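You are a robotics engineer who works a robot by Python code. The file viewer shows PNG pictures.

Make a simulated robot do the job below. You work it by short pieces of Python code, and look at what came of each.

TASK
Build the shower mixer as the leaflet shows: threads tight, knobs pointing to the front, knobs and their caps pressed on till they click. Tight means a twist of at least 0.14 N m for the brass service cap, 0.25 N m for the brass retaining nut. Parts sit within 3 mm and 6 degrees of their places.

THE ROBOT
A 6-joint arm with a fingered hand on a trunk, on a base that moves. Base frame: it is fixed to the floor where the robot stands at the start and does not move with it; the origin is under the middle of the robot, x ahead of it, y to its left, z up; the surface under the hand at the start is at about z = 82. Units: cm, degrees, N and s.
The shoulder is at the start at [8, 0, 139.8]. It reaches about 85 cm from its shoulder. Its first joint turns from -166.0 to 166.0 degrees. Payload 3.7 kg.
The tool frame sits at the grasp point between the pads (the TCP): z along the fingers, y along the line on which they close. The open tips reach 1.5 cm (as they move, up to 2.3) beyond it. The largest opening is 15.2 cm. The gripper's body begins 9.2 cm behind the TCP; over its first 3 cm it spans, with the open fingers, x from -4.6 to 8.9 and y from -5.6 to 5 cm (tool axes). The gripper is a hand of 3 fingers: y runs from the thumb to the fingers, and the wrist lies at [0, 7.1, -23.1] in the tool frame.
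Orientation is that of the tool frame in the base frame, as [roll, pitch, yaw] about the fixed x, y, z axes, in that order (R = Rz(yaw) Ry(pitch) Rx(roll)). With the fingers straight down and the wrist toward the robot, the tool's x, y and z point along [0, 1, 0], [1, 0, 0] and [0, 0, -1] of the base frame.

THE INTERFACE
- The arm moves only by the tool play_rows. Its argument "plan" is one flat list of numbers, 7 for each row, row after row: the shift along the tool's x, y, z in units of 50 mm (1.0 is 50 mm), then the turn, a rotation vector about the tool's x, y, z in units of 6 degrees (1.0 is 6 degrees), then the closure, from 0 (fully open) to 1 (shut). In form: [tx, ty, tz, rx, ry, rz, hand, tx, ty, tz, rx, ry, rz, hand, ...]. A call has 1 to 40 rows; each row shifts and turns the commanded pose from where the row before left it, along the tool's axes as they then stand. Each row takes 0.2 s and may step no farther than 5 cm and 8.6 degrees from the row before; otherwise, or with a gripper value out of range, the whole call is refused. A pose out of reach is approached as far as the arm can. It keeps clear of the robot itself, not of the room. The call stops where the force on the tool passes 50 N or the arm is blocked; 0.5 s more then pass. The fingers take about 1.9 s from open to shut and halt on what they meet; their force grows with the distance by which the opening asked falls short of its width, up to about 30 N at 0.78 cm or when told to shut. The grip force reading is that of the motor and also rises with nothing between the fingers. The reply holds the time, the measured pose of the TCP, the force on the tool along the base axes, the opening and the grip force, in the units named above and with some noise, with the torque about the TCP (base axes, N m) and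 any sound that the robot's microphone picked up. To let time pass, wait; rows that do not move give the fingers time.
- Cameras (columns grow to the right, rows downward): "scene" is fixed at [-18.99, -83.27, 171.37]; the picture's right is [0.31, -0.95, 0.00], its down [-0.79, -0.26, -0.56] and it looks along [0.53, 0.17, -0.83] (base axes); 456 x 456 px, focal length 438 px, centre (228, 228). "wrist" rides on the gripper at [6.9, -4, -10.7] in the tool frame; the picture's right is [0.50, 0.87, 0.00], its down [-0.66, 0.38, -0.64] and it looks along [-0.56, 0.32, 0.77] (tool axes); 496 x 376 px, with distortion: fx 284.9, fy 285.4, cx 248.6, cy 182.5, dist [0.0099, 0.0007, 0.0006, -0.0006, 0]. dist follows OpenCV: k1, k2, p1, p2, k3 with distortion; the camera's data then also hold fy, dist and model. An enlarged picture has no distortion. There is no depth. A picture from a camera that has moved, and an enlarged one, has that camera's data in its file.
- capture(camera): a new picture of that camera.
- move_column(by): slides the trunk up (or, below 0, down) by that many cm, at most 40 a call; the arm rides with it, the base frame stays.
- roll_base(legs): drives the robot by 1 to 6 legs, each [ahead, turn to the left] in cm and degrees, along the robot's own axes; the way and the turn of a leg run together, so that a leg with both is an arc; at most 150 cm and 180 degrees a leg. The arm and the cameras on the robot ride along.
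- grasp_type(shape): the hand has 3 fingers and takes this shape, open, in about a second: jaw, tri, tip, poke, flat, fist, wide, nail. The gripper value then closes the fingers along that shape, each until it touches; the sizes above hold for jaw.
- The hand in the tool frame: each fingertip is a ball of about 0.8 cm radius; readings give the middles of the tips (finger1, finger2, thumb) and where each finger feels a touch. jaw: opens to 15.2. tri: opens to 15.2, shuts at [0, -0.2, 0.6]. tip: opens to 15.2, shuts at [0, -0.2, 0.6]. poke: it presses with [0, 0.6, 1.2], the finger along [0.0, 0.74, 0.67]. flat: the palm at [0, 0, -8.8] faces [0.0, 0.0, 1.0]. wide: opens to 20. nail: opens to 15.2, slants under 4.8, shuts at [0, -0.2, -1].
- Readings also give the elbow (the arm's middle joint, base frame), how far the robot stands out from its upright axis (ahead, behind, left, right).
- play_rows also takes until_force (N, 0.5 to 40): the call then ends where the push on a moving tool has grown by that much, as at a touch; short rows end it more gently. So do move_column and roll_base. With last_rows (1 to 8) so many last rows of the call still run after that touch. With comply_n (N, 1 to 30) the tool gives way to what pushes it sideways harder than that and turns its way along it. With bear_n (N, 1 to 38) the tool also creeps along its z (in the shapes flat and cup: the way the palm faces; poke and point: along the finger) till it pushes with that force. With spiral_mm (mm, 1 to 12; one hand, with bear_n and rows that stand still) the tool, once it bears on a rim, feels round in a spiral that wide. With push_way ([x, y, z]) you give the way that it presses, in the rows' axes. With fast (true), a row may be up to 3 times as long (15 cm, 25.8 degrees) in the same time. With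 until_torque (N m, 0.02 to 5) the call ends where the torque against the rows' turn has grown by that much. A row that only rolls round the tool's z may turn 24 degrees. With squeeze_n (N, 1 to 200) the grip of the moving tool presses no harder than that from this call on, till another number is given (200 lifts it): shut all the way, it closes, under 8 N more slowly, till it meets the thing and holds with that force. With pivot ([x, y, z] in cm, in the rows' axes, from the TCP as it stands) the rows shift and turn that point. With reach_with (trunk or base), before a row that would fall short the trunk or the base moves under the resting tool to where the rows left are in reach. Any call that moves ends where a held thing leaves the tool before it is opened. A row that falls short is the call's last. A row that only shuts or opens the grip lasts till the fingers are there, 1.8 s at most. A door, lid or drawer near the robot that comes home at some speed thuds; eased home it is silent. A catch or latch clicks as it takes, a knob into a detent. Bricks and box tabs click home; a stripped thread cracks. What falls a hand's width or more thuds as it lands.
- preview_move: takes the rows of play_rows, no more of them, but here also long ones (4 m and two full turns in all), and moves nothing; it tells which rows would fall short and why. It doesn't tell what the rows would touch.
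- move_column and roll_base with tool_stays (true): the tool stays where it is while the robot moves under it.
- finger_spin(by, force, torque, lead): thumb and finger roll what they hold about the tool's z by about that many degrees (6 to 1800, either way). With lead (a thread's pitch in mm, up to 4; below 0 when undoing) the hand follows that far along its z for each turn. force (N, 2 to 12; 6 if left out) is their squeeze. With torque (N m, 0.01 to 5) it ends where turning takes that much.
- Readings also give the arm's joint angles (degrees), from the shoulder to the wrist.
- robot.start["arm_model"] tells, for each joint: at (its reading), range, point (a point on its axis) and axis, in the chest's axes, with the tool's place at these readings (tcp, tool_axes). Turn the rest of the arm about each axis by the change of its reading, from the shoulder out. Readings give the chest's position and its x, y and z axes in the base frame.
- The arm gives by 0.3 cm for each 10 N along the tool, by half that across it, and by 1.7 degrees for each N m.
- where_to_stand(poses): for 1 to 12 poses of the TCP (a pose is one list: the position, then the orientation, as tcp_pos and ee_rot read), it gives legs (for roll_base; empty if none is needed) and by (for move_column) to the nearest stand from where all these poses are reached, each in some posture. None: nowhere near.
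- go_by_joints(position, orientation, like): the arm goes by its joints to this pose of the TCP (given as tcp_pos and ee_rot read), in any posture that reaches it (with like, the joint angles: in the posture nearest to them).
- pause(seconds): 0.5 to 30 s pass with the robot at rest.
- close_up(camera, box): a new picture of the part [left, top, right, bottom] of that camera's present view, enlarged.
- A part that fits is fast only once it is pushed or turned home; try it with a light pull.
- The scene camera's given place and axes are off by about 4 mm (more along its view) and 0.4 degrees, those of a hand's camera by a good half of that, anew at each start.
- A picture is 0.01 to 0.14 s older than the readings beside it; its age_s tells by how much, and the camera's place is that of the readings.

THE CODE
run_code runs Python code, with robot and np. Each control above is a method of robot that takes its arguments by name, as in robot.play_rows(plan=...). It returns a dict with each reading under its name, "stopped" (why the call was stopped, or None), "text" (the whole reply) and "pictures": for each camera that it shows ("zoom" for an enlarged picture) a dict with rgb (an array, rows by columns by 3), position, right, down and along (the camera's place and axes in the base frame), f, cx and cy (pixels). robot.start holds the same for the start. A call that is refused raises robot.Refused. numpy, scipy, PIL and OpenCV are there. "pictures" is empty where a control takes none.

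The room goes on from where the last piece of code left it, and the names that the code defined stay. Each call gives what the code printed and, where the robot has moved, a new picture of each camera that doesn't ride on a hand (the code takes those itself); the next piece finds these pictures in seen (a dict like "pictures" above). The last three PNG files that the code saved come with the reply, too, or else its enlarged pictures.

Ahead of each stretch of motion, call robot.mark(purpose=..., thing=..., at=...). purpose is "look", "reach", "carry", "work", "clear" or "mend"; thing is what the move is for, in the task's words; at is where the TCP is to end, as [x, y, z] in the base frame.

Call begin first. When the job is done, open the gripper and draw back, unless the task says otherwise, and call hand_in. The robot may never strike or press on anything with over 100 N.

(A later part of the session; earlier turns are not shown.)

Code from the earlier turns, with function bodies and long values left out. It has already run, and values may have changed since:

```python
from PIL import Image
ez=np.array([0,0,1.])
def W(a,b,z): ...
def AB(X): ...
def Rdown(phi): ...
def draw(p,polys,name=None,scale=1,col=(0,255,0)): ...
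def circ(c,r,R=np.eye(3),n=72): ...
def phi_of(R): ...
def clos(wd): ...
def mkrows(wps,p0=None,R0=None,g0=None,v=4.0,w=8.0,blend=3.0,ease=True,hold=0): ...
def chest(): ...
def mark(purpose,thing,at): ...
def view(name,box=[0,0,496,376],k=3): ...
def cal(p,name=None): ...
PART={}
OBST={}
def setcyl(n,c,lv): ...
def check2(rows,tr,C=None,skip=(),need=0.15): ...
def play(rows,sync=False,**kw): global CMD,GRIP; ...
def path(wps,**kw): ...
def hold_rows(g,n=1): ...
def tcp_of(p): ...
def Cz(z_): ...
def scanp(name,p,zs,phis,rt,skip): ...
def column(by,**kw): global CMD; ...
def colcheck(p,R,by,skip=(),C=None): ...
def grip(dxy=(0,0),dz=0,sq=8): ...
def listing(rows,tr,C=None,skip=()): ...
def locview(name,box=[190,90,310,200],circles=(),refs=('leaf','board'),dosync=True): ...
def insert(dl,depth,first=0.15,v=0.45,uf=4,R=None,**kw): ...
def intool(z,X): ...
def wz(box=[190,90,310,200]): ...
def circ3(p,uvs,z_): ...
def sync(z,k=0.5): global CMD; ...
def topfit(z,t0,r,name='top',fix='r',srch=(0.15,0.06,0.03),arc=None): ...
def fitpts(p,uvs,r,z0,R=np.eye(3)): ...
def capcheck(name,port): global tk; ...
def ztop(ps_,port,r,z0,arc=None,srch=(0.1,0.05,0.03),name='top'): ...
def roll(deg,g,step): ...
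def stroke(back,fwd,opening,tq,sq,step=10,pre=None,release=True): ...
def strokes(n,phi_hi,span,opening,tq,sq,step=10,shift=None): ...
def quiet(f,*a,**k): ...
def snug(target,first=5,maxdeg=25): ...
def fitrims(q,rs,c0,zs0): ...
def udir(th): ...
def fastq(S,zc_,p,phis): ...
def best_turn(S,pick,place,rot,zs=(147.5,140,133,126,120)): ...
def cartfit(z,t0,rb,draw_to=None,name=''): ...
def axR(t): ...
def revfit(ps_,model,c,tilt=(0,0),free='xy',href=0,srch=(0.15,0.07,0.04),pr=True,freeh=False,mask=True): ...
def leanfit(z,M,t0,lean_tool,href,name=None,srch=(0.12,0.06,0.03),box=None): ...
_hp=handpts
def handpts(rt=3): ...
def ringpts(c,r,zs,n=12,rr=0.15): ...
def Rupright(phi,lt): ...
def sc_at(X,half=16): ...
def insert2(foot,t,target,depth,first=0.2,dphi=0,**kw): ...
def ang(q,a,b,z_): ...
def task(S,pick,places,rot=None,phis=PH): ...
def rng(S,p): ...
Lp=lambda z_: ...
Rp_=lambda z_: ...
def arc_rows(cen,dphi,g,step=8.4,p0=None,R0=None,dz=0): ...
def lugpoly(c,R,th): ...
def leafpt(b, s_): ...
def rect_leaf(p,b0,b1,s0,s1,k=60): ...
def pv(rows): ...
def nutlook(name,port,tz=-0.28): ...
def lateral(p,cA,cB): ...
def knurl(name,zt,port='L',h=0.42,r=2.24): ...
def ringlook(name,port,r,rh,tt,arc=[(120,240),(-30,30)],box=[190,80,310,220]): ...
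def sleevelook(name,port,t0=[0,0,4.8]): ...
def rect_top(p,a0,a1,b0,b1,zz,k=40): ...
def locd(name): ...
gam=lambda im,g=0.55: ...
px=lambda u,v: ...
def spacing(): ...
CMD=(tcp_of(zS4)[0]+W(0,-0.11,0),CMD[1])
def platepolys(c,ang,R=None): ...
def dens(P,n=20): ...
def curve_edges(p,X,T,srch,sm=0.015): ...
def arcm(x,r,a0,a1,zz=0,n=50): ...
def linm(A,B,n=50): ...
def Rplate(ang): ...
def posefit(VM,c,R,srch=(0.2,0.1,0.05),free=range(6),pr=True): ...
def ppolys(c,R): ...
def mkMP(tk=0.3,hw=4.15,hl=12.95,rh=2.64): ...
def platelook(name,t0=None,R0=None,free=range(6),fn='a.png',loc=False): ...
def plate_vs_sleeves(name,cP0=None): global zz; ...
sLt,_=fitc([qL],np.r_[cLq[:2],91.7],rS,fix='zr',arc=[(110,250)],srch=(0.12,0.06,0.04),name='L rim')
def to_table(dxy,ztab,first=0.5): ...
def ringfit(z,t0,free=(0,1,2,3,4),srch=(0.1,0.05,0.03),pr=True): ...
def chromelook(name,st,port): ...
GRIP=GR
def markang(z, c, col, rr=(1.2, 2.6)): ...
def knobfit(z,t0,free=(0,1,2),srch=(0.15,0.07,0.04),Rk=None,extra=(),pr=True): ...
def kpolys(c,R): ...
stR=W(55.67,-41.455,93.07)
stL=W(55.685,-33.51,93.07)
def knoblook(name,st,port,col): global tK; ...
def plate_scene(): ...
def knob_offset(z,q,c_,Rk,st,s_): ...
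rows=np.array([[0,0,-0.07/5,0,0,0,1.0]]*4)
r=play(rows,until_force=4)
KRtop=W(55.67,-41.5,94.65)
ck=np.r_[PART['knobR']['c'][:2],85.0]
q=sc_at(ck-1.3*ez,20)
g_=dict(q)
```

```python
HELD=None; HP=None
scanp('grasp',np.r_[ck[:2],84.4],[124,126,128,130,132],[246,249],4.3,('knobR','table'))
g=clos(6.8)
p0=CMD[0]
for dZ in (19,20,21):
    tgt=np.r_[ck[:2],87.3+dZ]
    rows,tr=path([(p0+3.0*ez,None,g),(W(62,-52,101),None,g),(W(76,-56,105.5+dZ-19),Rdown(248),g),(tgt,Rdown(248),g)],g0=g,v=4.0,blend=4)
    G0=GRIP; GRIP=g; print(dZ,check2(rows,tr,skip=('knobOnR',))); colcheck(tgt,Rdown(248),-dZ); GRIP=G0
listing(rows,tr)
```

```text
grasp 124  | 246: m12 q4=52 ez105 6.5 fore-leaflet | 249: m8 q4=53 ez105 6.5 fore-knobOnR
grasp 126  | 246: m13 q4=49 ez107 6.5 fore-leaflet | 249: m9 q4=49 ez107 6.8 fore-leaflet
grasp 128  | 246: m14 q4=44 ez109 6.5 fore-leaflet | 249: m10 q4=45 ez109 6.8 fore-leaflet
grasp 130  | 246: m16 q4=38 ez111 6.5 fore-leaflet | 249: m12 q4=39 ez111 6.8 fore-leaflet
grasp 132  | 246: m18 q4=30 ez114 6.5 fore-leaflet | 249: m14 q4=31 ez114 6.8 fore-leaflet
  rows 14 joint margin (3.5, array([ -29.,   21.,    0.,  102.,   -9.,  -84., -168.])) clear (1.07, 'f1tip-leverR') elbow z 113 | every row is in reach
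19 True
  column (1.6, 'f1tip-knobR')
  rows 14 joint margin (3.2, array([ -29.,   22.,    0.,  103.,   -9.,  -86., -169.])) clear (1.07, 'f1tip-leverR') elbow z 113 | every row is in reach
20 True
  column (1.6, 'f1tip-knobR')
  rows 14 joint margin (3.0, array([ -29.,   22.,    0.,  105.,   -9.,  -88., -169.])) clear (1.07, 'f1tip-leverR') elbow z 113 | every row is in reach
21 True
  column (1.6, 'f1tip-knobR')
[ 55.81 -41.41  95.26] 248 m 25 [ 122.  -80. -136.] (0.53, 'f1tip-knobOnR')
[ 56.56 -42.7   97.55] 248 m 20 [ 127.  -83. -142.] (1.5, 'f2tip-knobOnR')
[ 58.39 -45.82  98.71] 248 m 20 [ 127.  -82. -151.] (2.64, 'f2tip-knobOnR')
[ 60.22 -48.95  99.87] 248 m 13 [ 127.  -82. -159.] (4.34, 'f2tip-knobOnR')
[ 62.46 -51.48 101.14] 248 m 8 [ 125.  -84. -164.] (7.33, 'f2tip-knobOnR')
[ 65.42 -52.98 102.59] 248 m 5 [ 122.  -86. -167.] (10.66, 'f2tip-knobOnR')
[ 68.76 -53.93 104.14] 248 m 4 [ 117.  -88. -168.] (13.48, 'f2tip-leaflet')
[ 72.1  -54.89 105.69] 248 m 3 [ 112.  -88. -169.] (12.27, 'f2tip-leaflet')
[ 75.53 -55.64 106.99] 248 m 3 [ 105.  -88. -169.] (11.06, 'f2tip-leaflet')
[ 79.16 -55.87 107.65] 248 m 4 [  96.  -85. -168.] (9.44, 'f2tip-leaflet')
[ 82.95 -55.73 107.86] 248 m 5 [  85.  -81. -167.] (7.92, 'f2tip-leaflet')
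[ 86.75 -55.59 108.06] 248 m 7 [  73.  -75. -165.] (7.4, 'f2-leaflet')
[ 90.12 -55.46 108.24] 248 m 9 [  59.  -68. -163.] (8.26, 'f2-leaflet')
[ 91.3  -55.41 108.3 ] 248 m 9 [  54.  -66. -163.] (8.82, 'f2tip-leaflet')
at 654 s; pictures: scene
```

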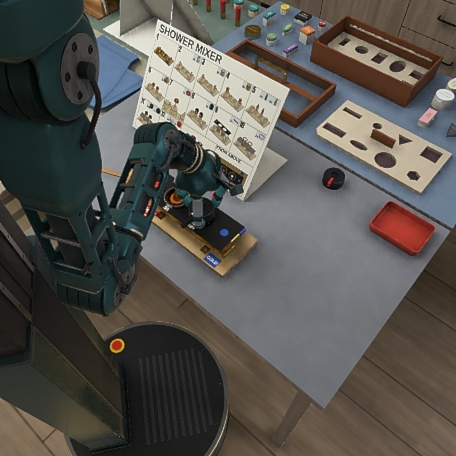

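```python
dZ=18.5; tgt=np.r_[ck[:2],87.2+dZ]
rows,tr=path([(p0+3.0*ez,None,g),(W(70,-50,102.5),Rdown(244),g),(tgt,Rdown(246),g)],g0=g,v=4.0,blend=4)
G0=GRIP; GRIP=g; ok=check2(rows,tr,skip=('knobOnR',)); colcheck(tgt,Rdown(246),-dZ); GRIP=G0
if ok:
    mark('clear','lever knob',p0+3*ez)
    play(hold_rows(g))
    mark('reach','red-marked knob',np.r_[ck[:2],84.4])
    play(rows)
    column(-dZ)
    z=cal(view('kr1',[150,30,350,230],k=6)); print(AB(tcp_of(z)[0]))
    g_=dict(z); g_['rgb']=gam(z['rgb'],0.6); draw(g_,kpolys(ck,np.eye(3)),'a.png',0.7)
```

```text
rows 13 joint margin (11.9, array([ -34.,   33.,    0.,   80.,  -14.,  -75., -160.])) clear (1.07, 'f1tip-leverR') elbow z 113 | every row is in reach
  column (1.53, 'f1tip-knobR')
t 655.0 tcp(ab) [ 55.81 -41.4   94.1 ] phi 248.2 tilt [-0.07 -0.19] F(ab) [0.14 0.17 0.2 ] Tq [0.0, 0.01, 0.02] w 6.89 gf 0.0 stop: None
    mean force: [0.13, 0.2, 0.09] | fingertips: [[3.69, 2.1, 0.61], [-3.64, 2.13, 0.57], [0.05, -4.25, 0.63]] | joint angles: [-61.8, -14.5, 0.0, 119.8, -28.6, -77.1, -134.5] | joints allow a turn about the tool's z of: [60.0, -30.0]
    meas-cmd [-0.    0.01  0.03] [0. 0. 0.]
t 658.3 tcp(ab) [ 91.4  -55.44 105.56] phi 246.2 tilt [-0.27  0.12] F(ab) [-0.58  0.08 -0.4 ] Tq [0.0, 0.01, 0.0] w 6.9 gf 0.1 stop: None
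    fingertips: [[3.69, 2.1, 0.61], [-3.75, 2.1, 0.64], [0.05, -4.25, 0.63]] | joint angles: [-31.9, 50.8, 0.0, 46.6, -13.4, -59.9, -158.9] | joints allow a turn about the tool's z of: [30.0, -10.0]
    meas-cmd [ 0.09 -0.03 -0.14] [0.22 0.2  0.2 ]
t 660.9 tcp(ab) [ 91.47 -55.4   87.01] phi 246.2 tilt [-0.18  0.08] F(ab) [-0.76 -0.    1.  ] Tq [0.01, 0.01, 0.01] w 6.9 gf 0.1 stop: None
    fingertips: [[3.69, 2.1, 0.61], [-3.75, 2.1, 0.64], [0.05, -4.25, 0.63]] | joint angles: [-31.9, 50.8, 0.0, 47.0, -13.3, -60.2, -159.0]
    chest dz -18.45 meas-cmd [ 0.16  0.01 -0.19]
[ 91.45 -55.51  87.16]
at 661 s; pictures: scene, a.png
```

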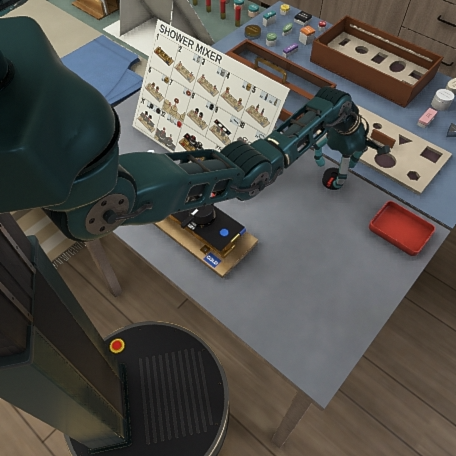

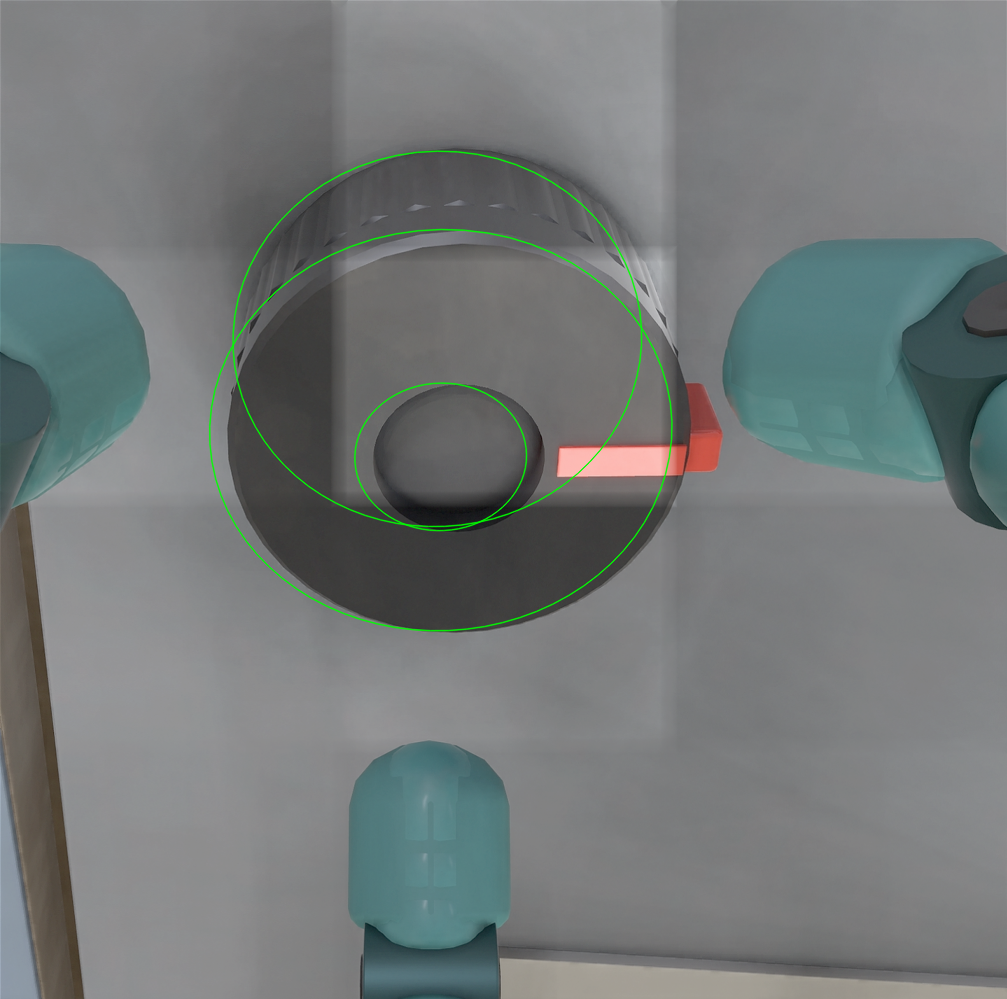

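```python
p_,R_=tcp_of(z)
t0=R_.T@(ck+W(-0.22,0,0)-p_)
c_,Rk,t=knobfit(z,t0,free=(0,1,2),srch=(0.15,0.07,0.04),Rk=Rdown(246)@np.diag([1,-1,-1.])); print('in tool',t); a_=markang(z,c_,'r')
g_=dict(z); g_['rgb']=gam(z['rgb'],0.6); draw(g_,kpolys(c_,Rk),'a.png',0.7)
```

```text
c [ 91.101 -55.494  85.093] ang 246.00 normal lean [ 0. -0.] [(70, -0.01), (40, -0.001), (40, -0.003), (37, 0.004)]
in tool [0.12 0.32 2.06]
  mark: polar 186.0, line 186.6
at 661 s; pictures: a.png
```

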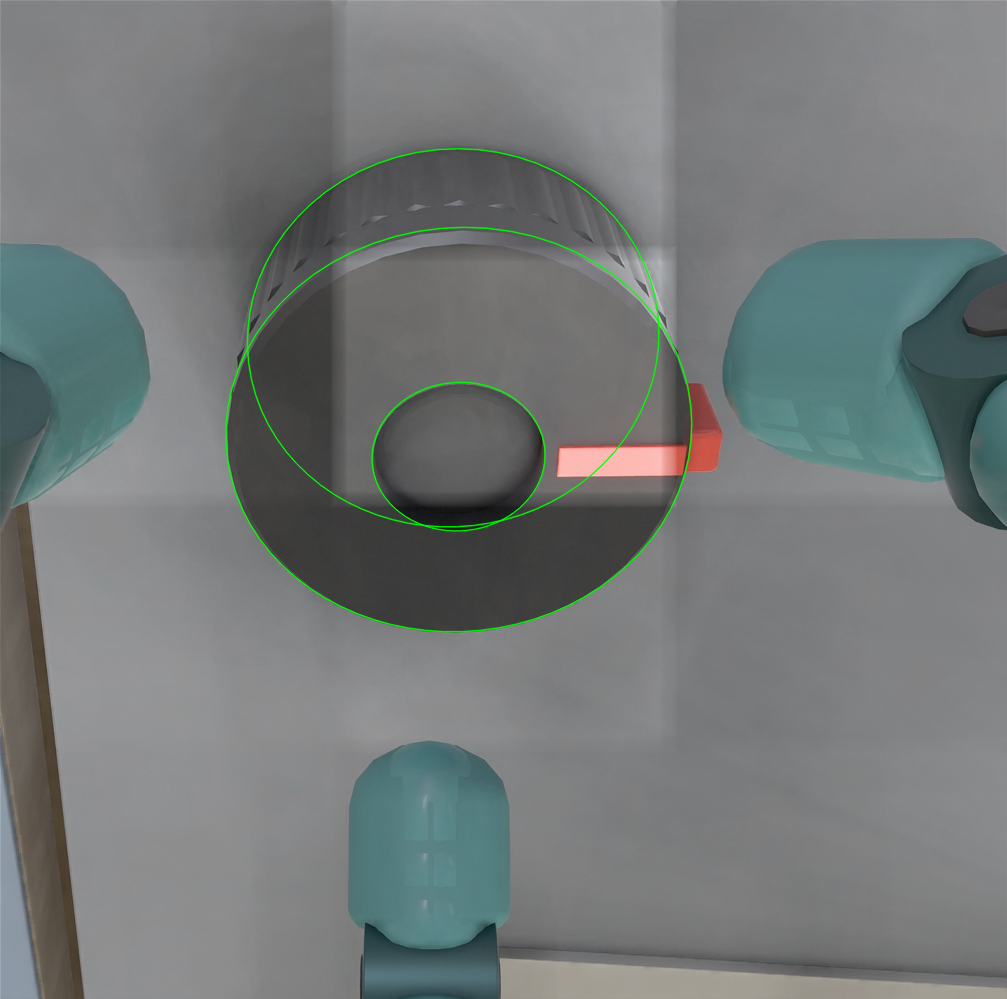

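```python
dl=CMD[1]@np.array([0.07,0.22,0]); pg=CMD[0]+dl-2.66*ez
rows,tr=path([(CMD[0]+dl-0.9*ez,Rdown(247.5),None),(pg,None,None)],v=1.3,blend=0.4)
print(pv(rows)); r=play(rows,until_force=4)
z=cal(view('kr2',[160,40,350,240],k=6))
c_,Rk,t=knobfit(z,np.array([0.05,0.1,-0.6]),free=(0,1,2),srch=(0.2,0.07,0.04),Rk=Rdown(247.5)@np.diag([1,-1,-1.])); print('in tool',t); a_=markang(z,c_,'r')
g_=dict(z); g_['rgb']=gam(z['rgb'],0.6); draw(g_,kpolys(c_,Rk),'a.png',0.7)
if not r['stopped'] and np.linalg.norm(t[:2]-[0.05,0.12])<0.15 and abs(t[2]+0.62)<0.2:
    grip(sq=18)
```

```text
every row is in reach
t 662.5 tcp(ab) [ 91.13 -55.31  84.35] phi 247.4 tilt [-0.22 -0.02] F(ab) [-0.15  0.59  0.2 ] Tq [0.02, 0.0, 0.02] w 6.9 gf 0.2 stop: None
    fingertips: [[3.69, 2.1, 0.61], [-3.75, 2.1, 0.64], [0.05, -4.25, 0.63]] | joint angles: [-31.8, 50.1, 0.0, 42.6, -13.2, -54.9, -159.0] | joints allow a turn about the tool's z of: [30.0, -10.0]
    meas-cmd [ 0.06  0.08 -0.19] [ 0.07  0.21 -0.1 ]
c [ 91.031 -55.477  84.953] ang 247.50 normal lean [ 0. -0.] [(70, -0.01), (40, -0.002), (40, -0.005), (38, 0.005)]
in tool [ 0.1   0.04 -0.66]
  mark: polar 185.8, line 186.6
t 663.8 tcp(ab) [ 91.12 -55.31  84.35] phi 247.4 tilt [-0.22 -0.02] F(ab) [-0.1  -0.26 -0.4 ] Tq [-0.05, 0.01, -0.01] w 5.22 gf 17.5 stop: None
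    mean force: [0.01, 0.05, 0.21] | fingertips: [[2.87, 1.65, 0.58], [-2.75, 1.56, 0.53], [0.04, -3.42, 0.65]] | touch: [[2.52, 1.42, 0.6], [-2.29, 1.3, 0.52], [-0.01, -2.72, 0.61]] | joint angles: [-31.8, 50.1, 0.0, 42.7, -13.3, -55.0, -159.0] | joints allow a turn about the tool's z of: [30.0, -10.0]
    meas-cmd [ 0.05  0.07 -0.19] [ 0.07  0.21 -0.1 ]
    tips (array([ 0.09, -0.12,  0.59]), np.float64(3.2985774485295183))
at 664 s; pictures: scene, a.png
```

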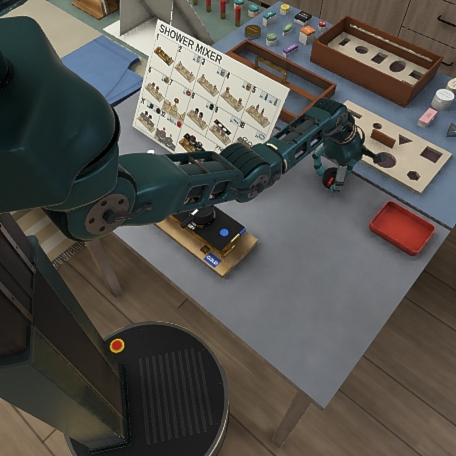

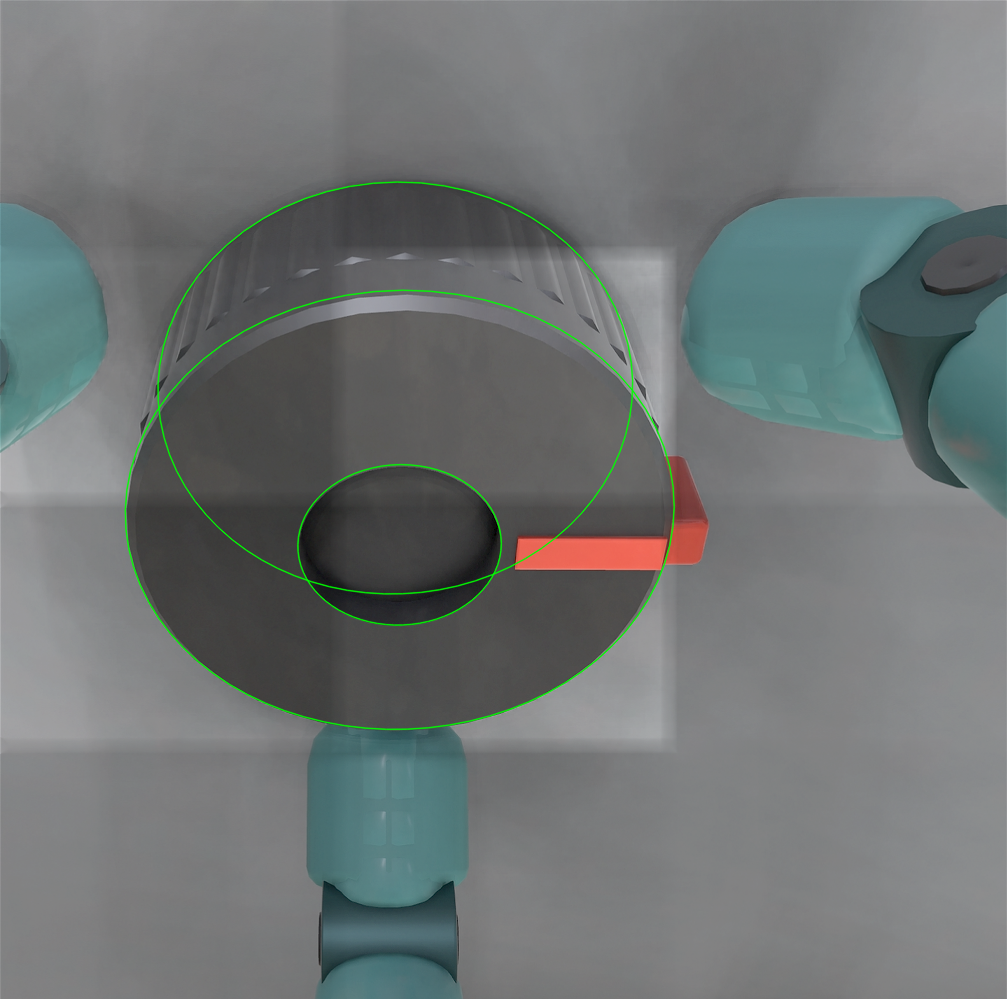

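```python
z=cal(view('kr3',[160,40,350,240],k=6))
c_,Rk,tK=knobfit(z,t,free=(0,1,2),srch=(0.15,0.07,0.04),Rk=Rdown(247.5)@np.diag([1,-1,-1.])); print('in tool',tK); aK=markang(z,c_,'r'); phiK=phi_of(tcp_of(z)[1]); print(phiK)
OBST.pop('knobR')
cr=PART['red']['c']; cw=PART['white']['c']
scanp('L',np.r_[stL[:2],94.1],[130,134,138,142,147],[241],3.3,('chL','slL','cream','orange','nutL','L'))
for nm,c in (('red',cr),('white',cw)):
    scanp(nm,np.r_[c[:2],83.65],[130,134,138,142,147],[200,220,240,260,280],2.4,(nm,'table'))
scanp('Rcap',np.r_[stR[:2],96],[130,134,138,142,147],[200,220,240,260],1.6,('knobOnR','leverR'))
```

```text
c [ 91.054 -55.469  84.96 ] ang 247.50 normal lean [ 0. -0.] [(70, -0.009), (40, -0.002), (40, -0.004), (37, 0.006)]
in tool [ 0.07  0.01 -0.67]
  mark: polar 185.9, line 186.6
247.50222356354885
L 130  | 241: m-7 q4=138 ez97 2.0 f1tip-plateOn
L 134  | 241: m-0 q4=134 ez100 2.0 f1tip-plateOn
L 138  | 241: m7 q4=129 ez104 2.0 f1tip-plateOn
L 142  | 241: m14 q4=122 ez108 2.0 f1tip-plateOn
L 147  | 241: m23 q4=113 ez113 2.0 f1tip-plateOn
red 130  | 200: m0 q4=98 ez99 -0.8 f1tip-board | 220: m11 q4=104 ez98 -0.8 f1tip-board | 240: m21 q4=109 ez97 -0.5 f1tip-board | 260: m21 q4=112 ez97 -0.6 th-leaflet | 280: m1 q4=114 ez96 -0.6 th-leaflet
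red 134  | 200: m6 q4=91 ez102 -0.8 f1tip-board | 220: m17 q4=97 ez101 -0.8 f1tip-board | 240: m28 q4=102 ez101 -0.5 f1tip-board | 260: m24 q4=106 ez100 -0.6 th-leaflet | 280: m2 q4=108 ez100 -0.6 th-leaflet
red 138  | 200: m13 q4=84 ez106 -0.8 f1tip-board | 220: m24 q4=90 ez105 -0.8 f1tip-board | 240: m35 q4=95 ez105 -0.5 f1tip-board | 260: m27 q4=99 ez104 -0.6 th-leaflet | 280: m3 q4=100 ez104 -0.6 th-leaflet
red 142  | 200: m19 q4=74 ez110 -0.8 f1tip-board | 220: m31 q4=81 ez109 -0.8 f1tip-board | 240: m43 q4=86 ez109 -0.5 f1tip-board | 260: m31 q4=90 ez108 -0.6 th-leaflet | 280: m4 q4=92 ez108 -0.6 th-leaflet
red 147  | 200: m29 q4=59 ez116 -0.8 f1tip-board | 220: m40 q4=67 ez115 -0.8 f1tip-board | 240: m52 q4=73 ez114 -0.5 f1tip-board | 260: m37 q4=77 ez113 -0.6 th-leaflet | 280: m6 q4=79 ez113 -0.6 th-leaflet
white 130  | 200: m4 q4=44 ez109 1.0 f2tip-leaflet | 220: m11 q4=57 ez107 1.3 thtip-leaflet | 240: m20 q4=67 ez104 0.5 th-leaflet | 260: m29 q4=76 ez103 -0.1 th-leaflet | 280: m30 q4=82 ez101 -0.1 th-leaflet
white 134  | 200: m15 q4=27 ez115 1.0 f2tip-leaflet | 220: m18 q4=47 ez111 1.3 thtip-leaflet | 240: m26 q4=59 ez108 0.5 th-leaflet | 260: m36 q4=68 ez106 -0.1 th-leaflet | 280: m34 q4=75 ez105 -0.1 th-leaflet
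white 138  | 200: far -1.5 | 220: m26 q4=28 ez117 1.3 thtip-leaflet | 240: m34 q4=47 ez113 0.5 th-leaflet | 260: m43 q4=58 ez111 -0.1 th-leaflet | 280: m38 q4=66 ez109 -0.1 th-leaflet
white 142  | 200: far -3.6 | 220: far -1.7 | 240: m23 q4=25 ez120 0.5 th-leaflet | 260: m43 q4=45 ez115 -0.1 th-leaflet | 280: m44 q4=54 ez114 -0.1 th-leaflet
white 147  | 200: far -6.5 | 220: far -4.6 | 240: far -2.7 | 260: far -0.9 | 280: m26 q4=28 ez121 -0.1 th-leaflet
Rcap 130  | 200: m-21 q4=139 ez98 1.9 thtip-blue | 220: m-14 q4=144 ez97 1.9 thtip-blue | 240: m-9 q4=149 ez97 1.9 thtip-blue | 260: m-5 q4=152 ez96 1.9 f1tip-blue
Rcap 134  | 200: m-17 q4=136 ez101 1.9 thtip-blue | 220: m-8 q4=140 ez100 1.9 thtip-blue | 240: m1 q4=144 ez100 1.9 thtip-blue | 260: m-0 q4=147 ez100 1.9 f1tip-blue
Rcap 138  | 200: m-11 q4=131 ez104 1.9 thtip-blue | 220: m-0 q4=135 ez104 1.9 thtip-blue | 240: m8 q4=139 ez104 1.9 thtip-blue | 260: m5 q4=142 ez104 1.9 f1tip-blue
Rcap 142  | 200: m-5 q4=125 ez108 1.9 thtip-blue | 220: m7 q4=129 ez108 1.9 thtip-blue | 240: m14 q4=133 ez108 1.9 thtip-blue | 260: m12 q4=135 ez108 1.9 f1tip-blue
Rcap 147  | 200: m3 q4=116 ez113 1.9 thtip-blue | 220: m16 q4=120 ez113 1.9 thtip-blue | 240: m23 q4=124 ez113 1.9 thtip-blue | 260: m21 q4=126 ez113 1.9 f1tip-blue
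at 664 s; pictures: 2515_zoom.png, 2516_zoom.png, 2517_zoom.png
```

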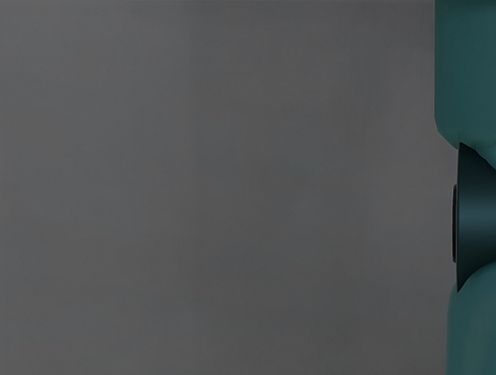

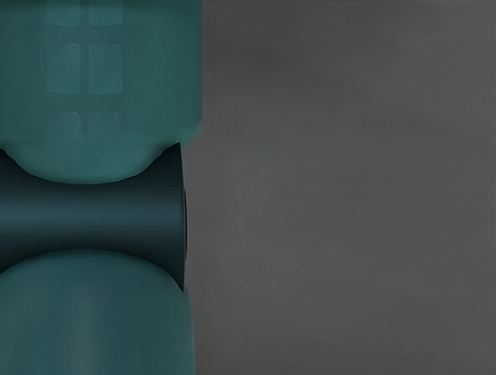

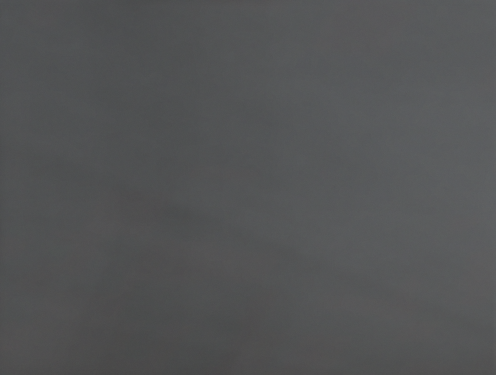

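```python
HELD=3.3; HP=ringpts(tK[:2],2.85,[-0.4,0.8,2.1])
phiL=phiK-(aK-180); print(phiL)
up=141-chest()[2,3]; print(up)
RL=Rdown(phiL); hov=np.r_[stL[:2],0]-RL@np.r_[tK[0],tK[1]-0.03,0]; hov[2]=93.07+0.42+2.7+tK[2]
print(AB(hov))
p0=CMD[0]+up*ez
rows,tr=mkrows([(W(70,-51,99.5),Rdown(243),None),(W(61,-41,99.5),RL,None),(hov+2.8*ez,None,None),(hov,None,None)],p0,CMD[1],v=3.6,blend=3)
print(check2(rows,tr,C=Cz(141),skip=('cream',))); colcheck(CMD[0],CMD[1],up,skip=('table',)); listing(rows,tr,C=Cz(141))
```

```text
241.62722356354885
12.039999999999992
[ 55.7  -33.44  95.52]
  rows 15 joint margin (6.4, array([ -76.,    1.,    0.,  131.,  -39., -109., -133.])) clear (1.73, 'held-slL') elbow z 107 | every row is in reach
True
  column (6.63, 'fore-leaflet')
[ 90.01 -55.16  96.73] 247 m 12 [  51.  -59. -160.] (9.51, 'f2-leaflet')
[ 86.97 -54.53  97.15] 247 m 11 [  66.  -67. -161.] (7.31, 'f2-leaflet')
[ 83.54 -53.82  97.62] 246 m 11 [  79.  -74. -161.] (5.35, 'f2-leaflet')
[ 80.12 -53.11  98.1 ] 245 m 11 [  90.  -80. -161.] (4.67, 'f2-leaflet')
[ 76.7  -52.39  98.57] 244 m 11 [ 100.  -85. -161.] (5.52, 'f2tip-leaflet')
[ 73.27 -51.68  99.05] 244 m 12 [ 109.  -89. -160.] (7.0, 'f2tip-leaflet')
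[ 70.1  -50.52  99.41] 243 m 13 [ 116.  -93. -159.] (8.76, 'f2tip-leaflet')
[ 67.54 -48.26  99.5 ] 243 m 15 [ 122.  -95. -157.] (8.28, 'held-plateOn')
[ 65.18 -45.64  99.5 ] 242 m 17 [ 126.  -98. -153.] (5.51, 'held-knobOnR')
[ 62.82 -43.02  99.5 ] 242 m 14 [ 129. -101. -149.] (3.32, 'held-knobOnR')
[ 60.57 -40.31  99.35] 242 m 11 [ 131. -104. -144.] (2.6, 'held-knobOnR')
[ 58.53 -37.47  98.95] 242 m 9 [ 131. -106. -139.] (2.2, 'held-knobOnR')
[ 56.52 -34.6   98.51] 242 m 6 [ 131. -109. -133.] (2.23, 'held-knobOnR')
[ 55.7  -33.44  96.63] 242 m 8 [ 128. -107. -128.] (2.36, 'held-knobOnR')
[ 55.7  -33.44  95.52] 242 m 10 [ 126. -105. -126.] (1.73, 'held-slL')
at 664 s; pictures: scene
```

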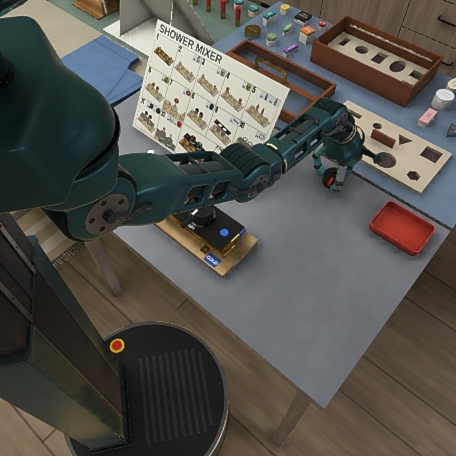

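```python
mark('carry','red-marked knob',W(55.7,-33.45,94.05))
column(up+0.3)
hov[2]+=0.06
rows,tr=path([(W(70,-51,99.3),Rdown(243),None),(W(61,-41,99.3),RL,None),(hov+2.6*ez,None,None),(hov,None,None)],v=3.6,blend=3)
if check2(rows,tr,skip=('cream',)):
    play(rows,until_force=None) if False else play(rows)
    z,q,c_,Rk,foot,a_=knoblook('kL1',stL,'L','r')
```

```text
t 665.9 tcp(ab) [ 91.25 -55.25  96.61] phi 247.4 tilt [-0.22 -0.02] F(ab) [-0.59 -0.15 -1.2 ] Tq [-0.02, -0.01, -0.01] w 5.22 gf 18.3 stop: None
    fingertips: [[2.87, 1.65, 0.58], [-2.75, 1.56, 0.53], [0.03, -3.3, 0.64]] | touch: [[2.41, 1.39, 0.51], [-2.27, 1.4, 0.38], [0.04, -2.77, 0.71]] | joint angles: [-31.9, 50.1, 0.0, 42.9, -13.2, -55.1, -159.0]
    chest dz 12.20 meas-cmd [ 0.17  0.14 -0.13]
  rows 15 joint margin (7.1, array([ -76.,    0.,    0.,  130.,  -38., -108., -133.])) clear (1.78, 'held-slL') elbow z 107 | every row is in reach
t 669.5 tcp(ab) [ 55.64 -33.58  95.4 ] phi 241.6 tilt [-0.  0.] F(ab) [ 0.81  0.14 -1.1 ] Tq [0.0, -0.02, -0.01] w 5.21 gf 18.4 stop: None
    fingertips: [[2.87, 1.65, 0.58], [-2.75, 1.56, 0.53], [0.03, -3.3, 0.64]] | touch: [[2.43, 1.44, 0.62], [-2.36, 1.39, 0.53], [-0.01, -2.81, 0.66]] | joint angles: [-79.2, -2.2, 0.0, 126.1, -38.6, -104.4, -126.2] | joints allow a turn about the tool's z of: [20.0, -50.0]
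    meas-cmd [-0.05 -0.14 -0.18] [ 0.    0.   -0.03]
loc d [-0.033 -0.048 -0.033 -0.006 -0.    -0.098] sd [0.074 0.057 0.042 0.075 0.13  0.102] [(84, 0.004)]
c [ 55.607 -33.612  96.213] ang 241.60 normal lean [-0.105  0.026] [(70, -0.002), (35, -0.002), (35, -0.0), (40, 0.002)]
 in tool [ 0.03  0.   -0.67]
  mark: polar 180.2, line 180.6
 foot - stem top [-0.07 -0.1   0.44] top z 96.21
at 669 s; pictures: scene, a.png, b.png
```

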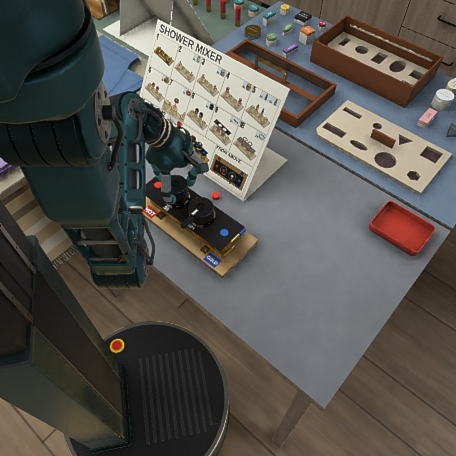

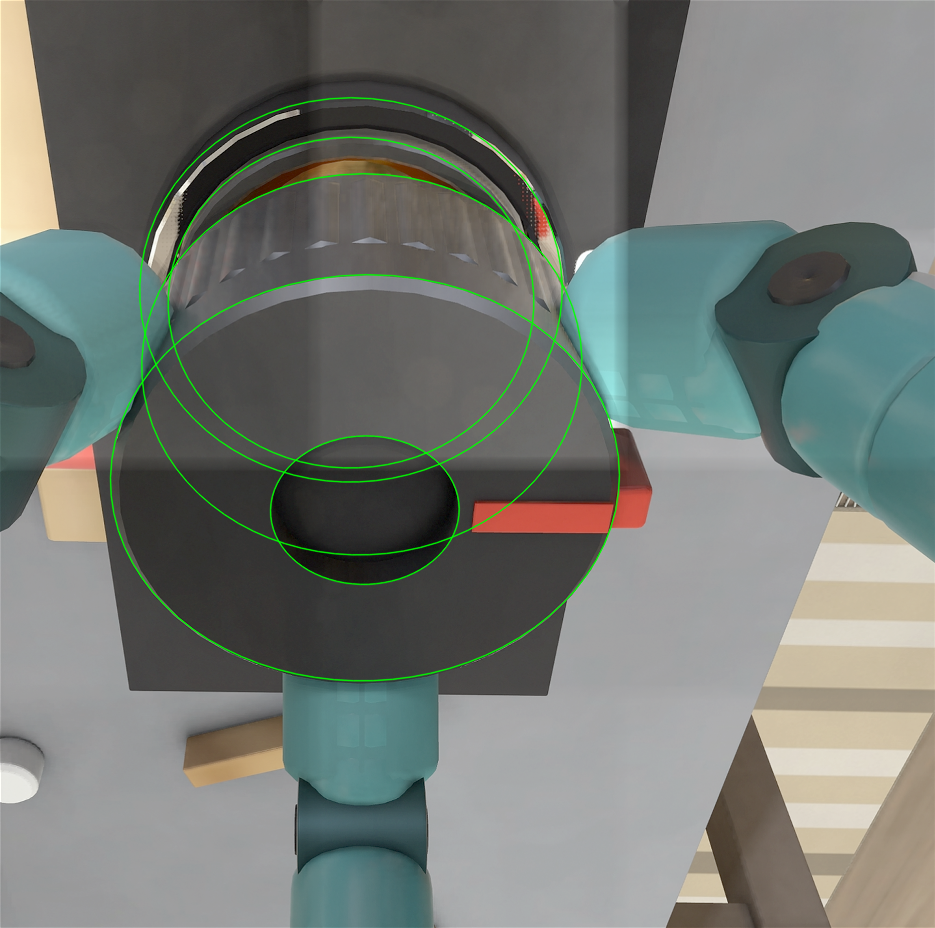

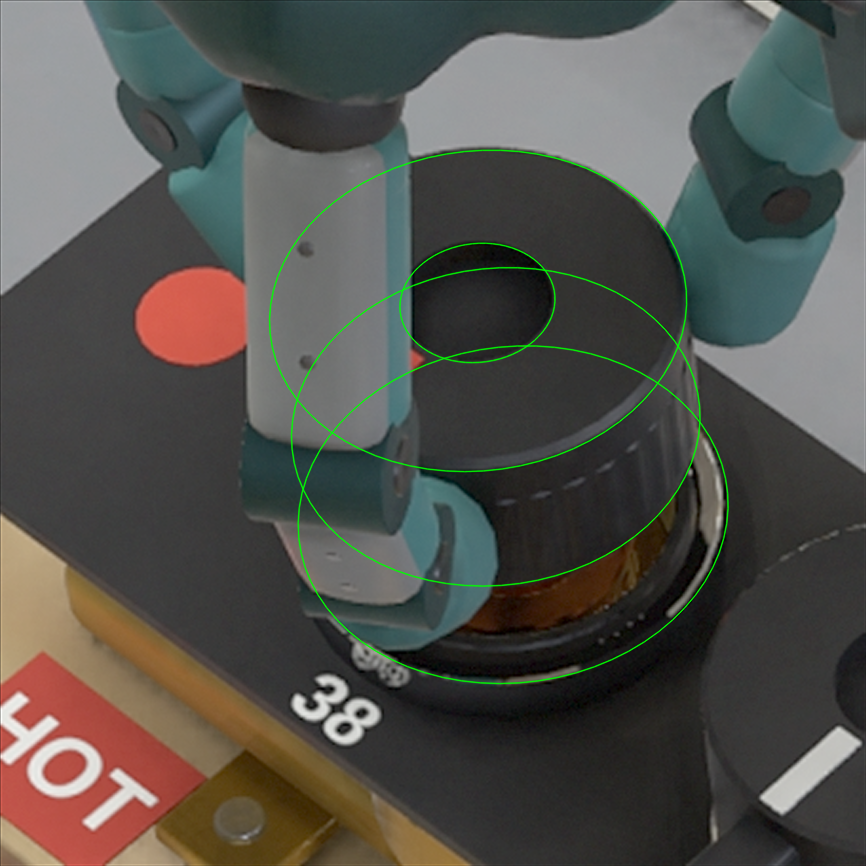

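```python
knob_offset(z,q,c_,Rk,stL,sLt)
r=insert(W(0.08,0.06,0),2.1,first=0.15,v=0.3,uf=4)
z,q,c_,Rk,foot,a_=knoblook('kL2',stL,'L','r')
```

```text
sleeve inner (wrist) [ 55.674 -33.524  91.7  ] r 2.330 med 0.003 n 17
c [ 55.791 -37.578  90.621] ang 90.52 normal lean [0. 0.] [(32, -0.0), (28, -0.004), (48, 0.0), (50, 0.003)]
c [ 55.607 -33.559  96.213] ang 241.60 normal lean [-0.105  0.026] [(49, -0.001), (23, 0.001), (30, 0.001)]
 wrist [-0.07 -0.1 ] frame shift [ 0.04 -0.02  0.01] scene [-0.07 -0.05]
  shift [0.08 0.06 0.  ] rows 1 7
t 671.6 tcp(ab) [ 55.75 -33.45  94.02] phi 241.8 tilt [-0.14 -0.04] F(ab) [-0.24 -1.2  -1.6 ] Tq [-0.08, 0.03, 0.0] w 5.22 gf 18.1 stop: stopped in row 8: the force on the tool changed by as much as was asked; the commanded pose now lies on the row's line, as far along as the tool got
    fingertips: [[2.87, 1.65, 0.58], [-2.75, 1.56, 0.53], [0.04, -3.32, 0.51]] | touch: [[2.39, 1.38, 0.6], [-2.38, 1.31, 0.5], [-0.05, -2.82, 0.63]] | joint angles: [-79.2, -3.2, 0.0, 123.5, -38.0, -101.4, -124.1] | joints allow a turn about the tool's z of: [20.0, -50.0] | heard: snap | stopped in row 8: the force on the tool changed by as much as was asked; the commanded pose now lies on the row's line, as far along as the tool got
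    meas-cmd [-0.03 -0.07  0.54] [0.02 0.14 0.17]
loc d [ 0.051  0.014 -0.056 -0.05   0.052 -0.089] sd [0.085 0.067 0.051 0.09  0.148 0.121] [(44, 0.004)]
c [ 55.676 -33.576  94.664] ang 241.78 normal lean [-0.144  0.695] [(70, -0.002), (38, -0.002), (36, -0.0), (40, 0.001)]
 in tool [ 0.03  0.02 -0.67]
  mark: polar 180.5, line 181.2
 foot - stem top [-0.   -0.1  -1.11] top z 94.66
at 672 s; pictures: scene, a.png, b.png
```

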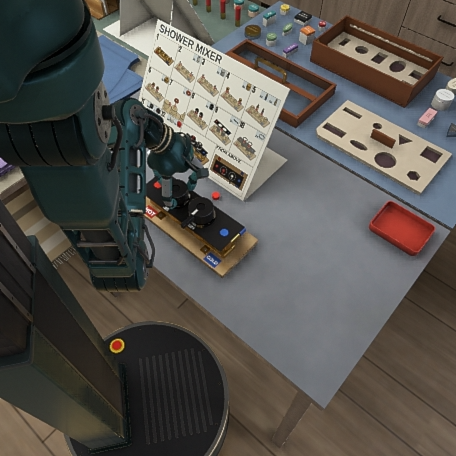

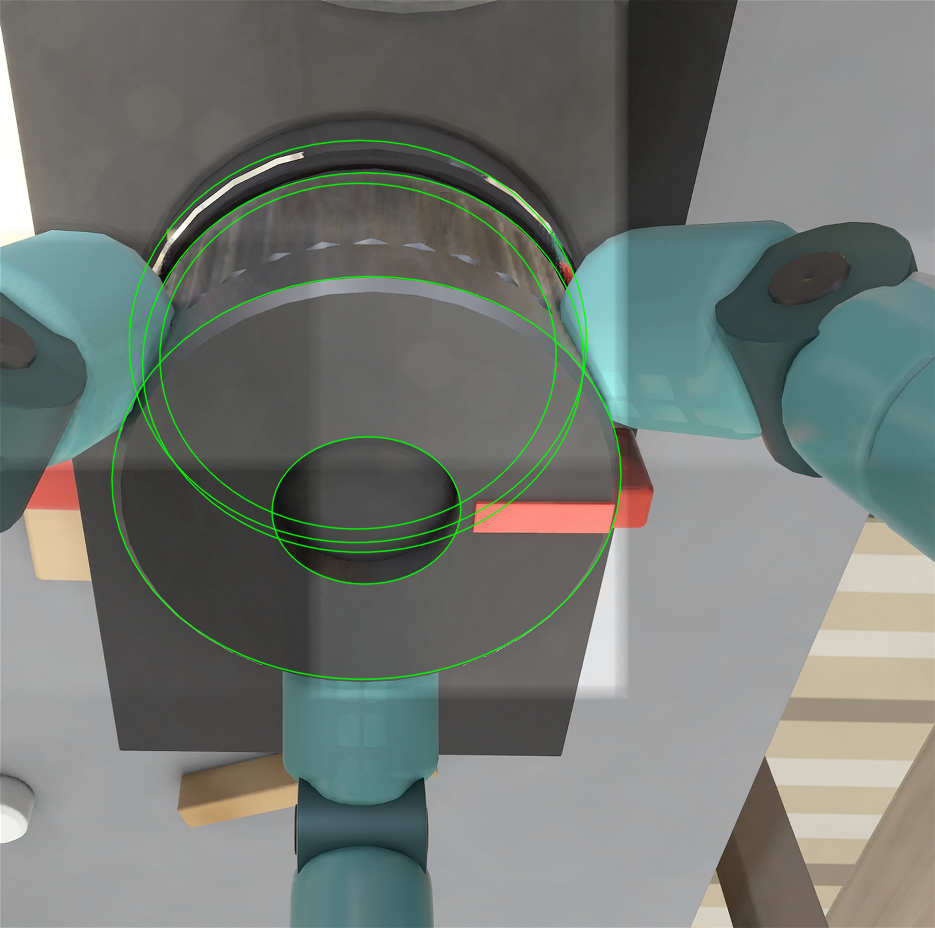

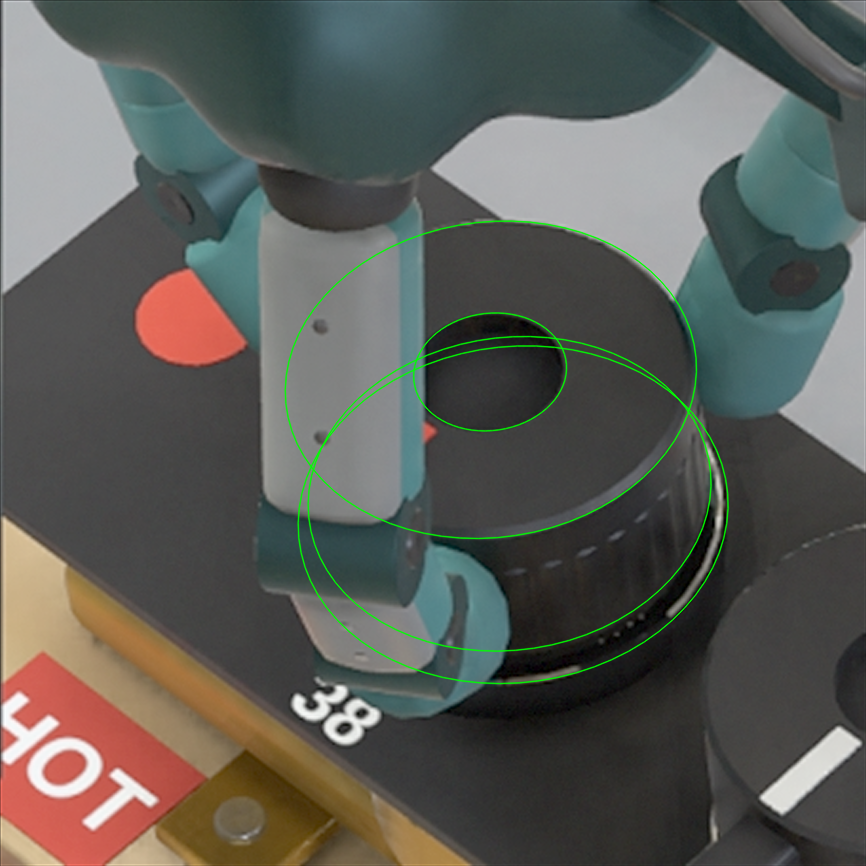

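```python
mark('work','red-marked knob',W(55.75,-33.45,94.05))
r=play(np.array([[0,0,-0.07/5,0,0,0,1.0]]*4),until_force=4)
q=sc_at(np.r_[cr[:2],83],22); g_=dict(q); g_['rgb']=gam(q['rgb'],0.8)
draw(g_,[circ(np.r_[cr[:2],83.35],1.0),circ(np.r_[cr[:2],82.25],1.0)],'a.png',1.9)
print(OBST['board'],OBST['red'],OBST['white'])
```

```text
t 672.8 tcp(ab) [ 55.75 -33.45  94.02] phi 241.8 tilt [-0.09  0.05] F(ab) [-0.06 -1.12 -0.3 ] Tq [-0.05, 0.03, -0.02] w 5.22 gf 17.6 stop: stopped in row 4: the force on the tool changed by as much as was asked; the commanded pose now lies on the row's line, as far along as the tool got
    fingertips: [[2.87, 1.65, 0.58], [-2.75, 1.56, 0.53], [0.04, -3.32, 0.51]] | touch: [[2.37, 1.42, 0.64], [-2.27, 1.29, 0.45], [0.01, -2.84, 0.62]] | joint angles: [-79.2, -3.3, 0.0, 123.5, -38.0, -101.4, -124.1] | joints allow a turn about the tool's z of: [20.0, -50.0] | stopped in row 4: the force on the tool changed by as much as was asked; the commanded pose now lies on the row's line, as far along as the tool got
    meas-cmd [-0.   -0.   -0.28] [ 0.06 -0.08 -0.  ]
[('box', (50.2, 63.2), (-52.55, -22.55), 83.75)] [('cyl', array([ 66.79, -35.54]), 1.0, np.float64(83.26))] [('cyl', array([ 66.12, -12.05]), np.float64(0.9968216946642107), np.float64(83.25784022873847))]
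at 673 s; pictures: scene, a.png
```

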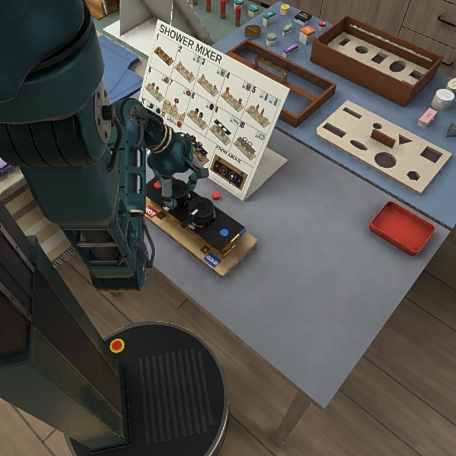

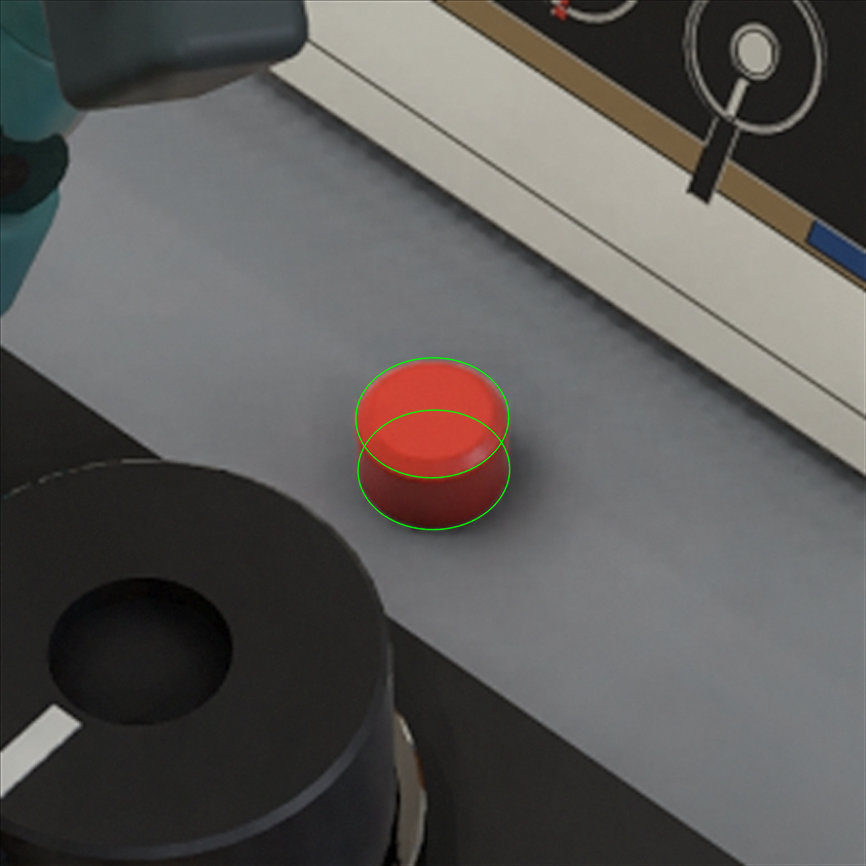

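```python
setcyl('knobOnL',np.r_[stL[:2],92],[(2.65,2.85)])
zz,ff=locview('kL3',[160,40,350,240],dosync=False)
p_,R_=tcp_of(zz)
def spheres(pic,p,R,rt,names=None):
    P,Rr,Nm=_hp(rt); out=[]
    for X,r_,n in zip(p+P@R.T,Rr,Nm):
        if n[:2] not in ('f1','f2','th'): continue
        d=X-pic['position']; d/=np.linalg.norm(d); u=np.cross(d,ez); u/=np.linalg.norm(u); v=np.cross(d,u)
        t=np.linspace(0,2*np.pi,30); out.append(X+r_*(np.cos(t)[:,None]*u+np.sin(t)[:,None]*v))
    return out
q=sc_at(p_+3*ez,40); g_=dict(q); g_['rgb']=gam(q['rgb'],0.7); draw(g_,spheres(q,p_,R_,3.3),'a.png',2.2)
g_=dict(ff); g_['rgb']=gam(ff['rgb'],0.7); draw(g_,spheres(ff,p_,R_,3.3),'b.png',0.75)
Image.fromarray(gam(q['rgb'],0.7)).resize((1000,1000),Image.LANCZOS).save('c.png')
```

```text
loc d [ 0.053  0.012 -0.057 -0.072  0.051 -0.09 ] sd [0.084 0.066 0.051 0.09  0.145 0.117] [(46, 0.004)]
at 673 s; pictures: a.png, b.png, c.png
```

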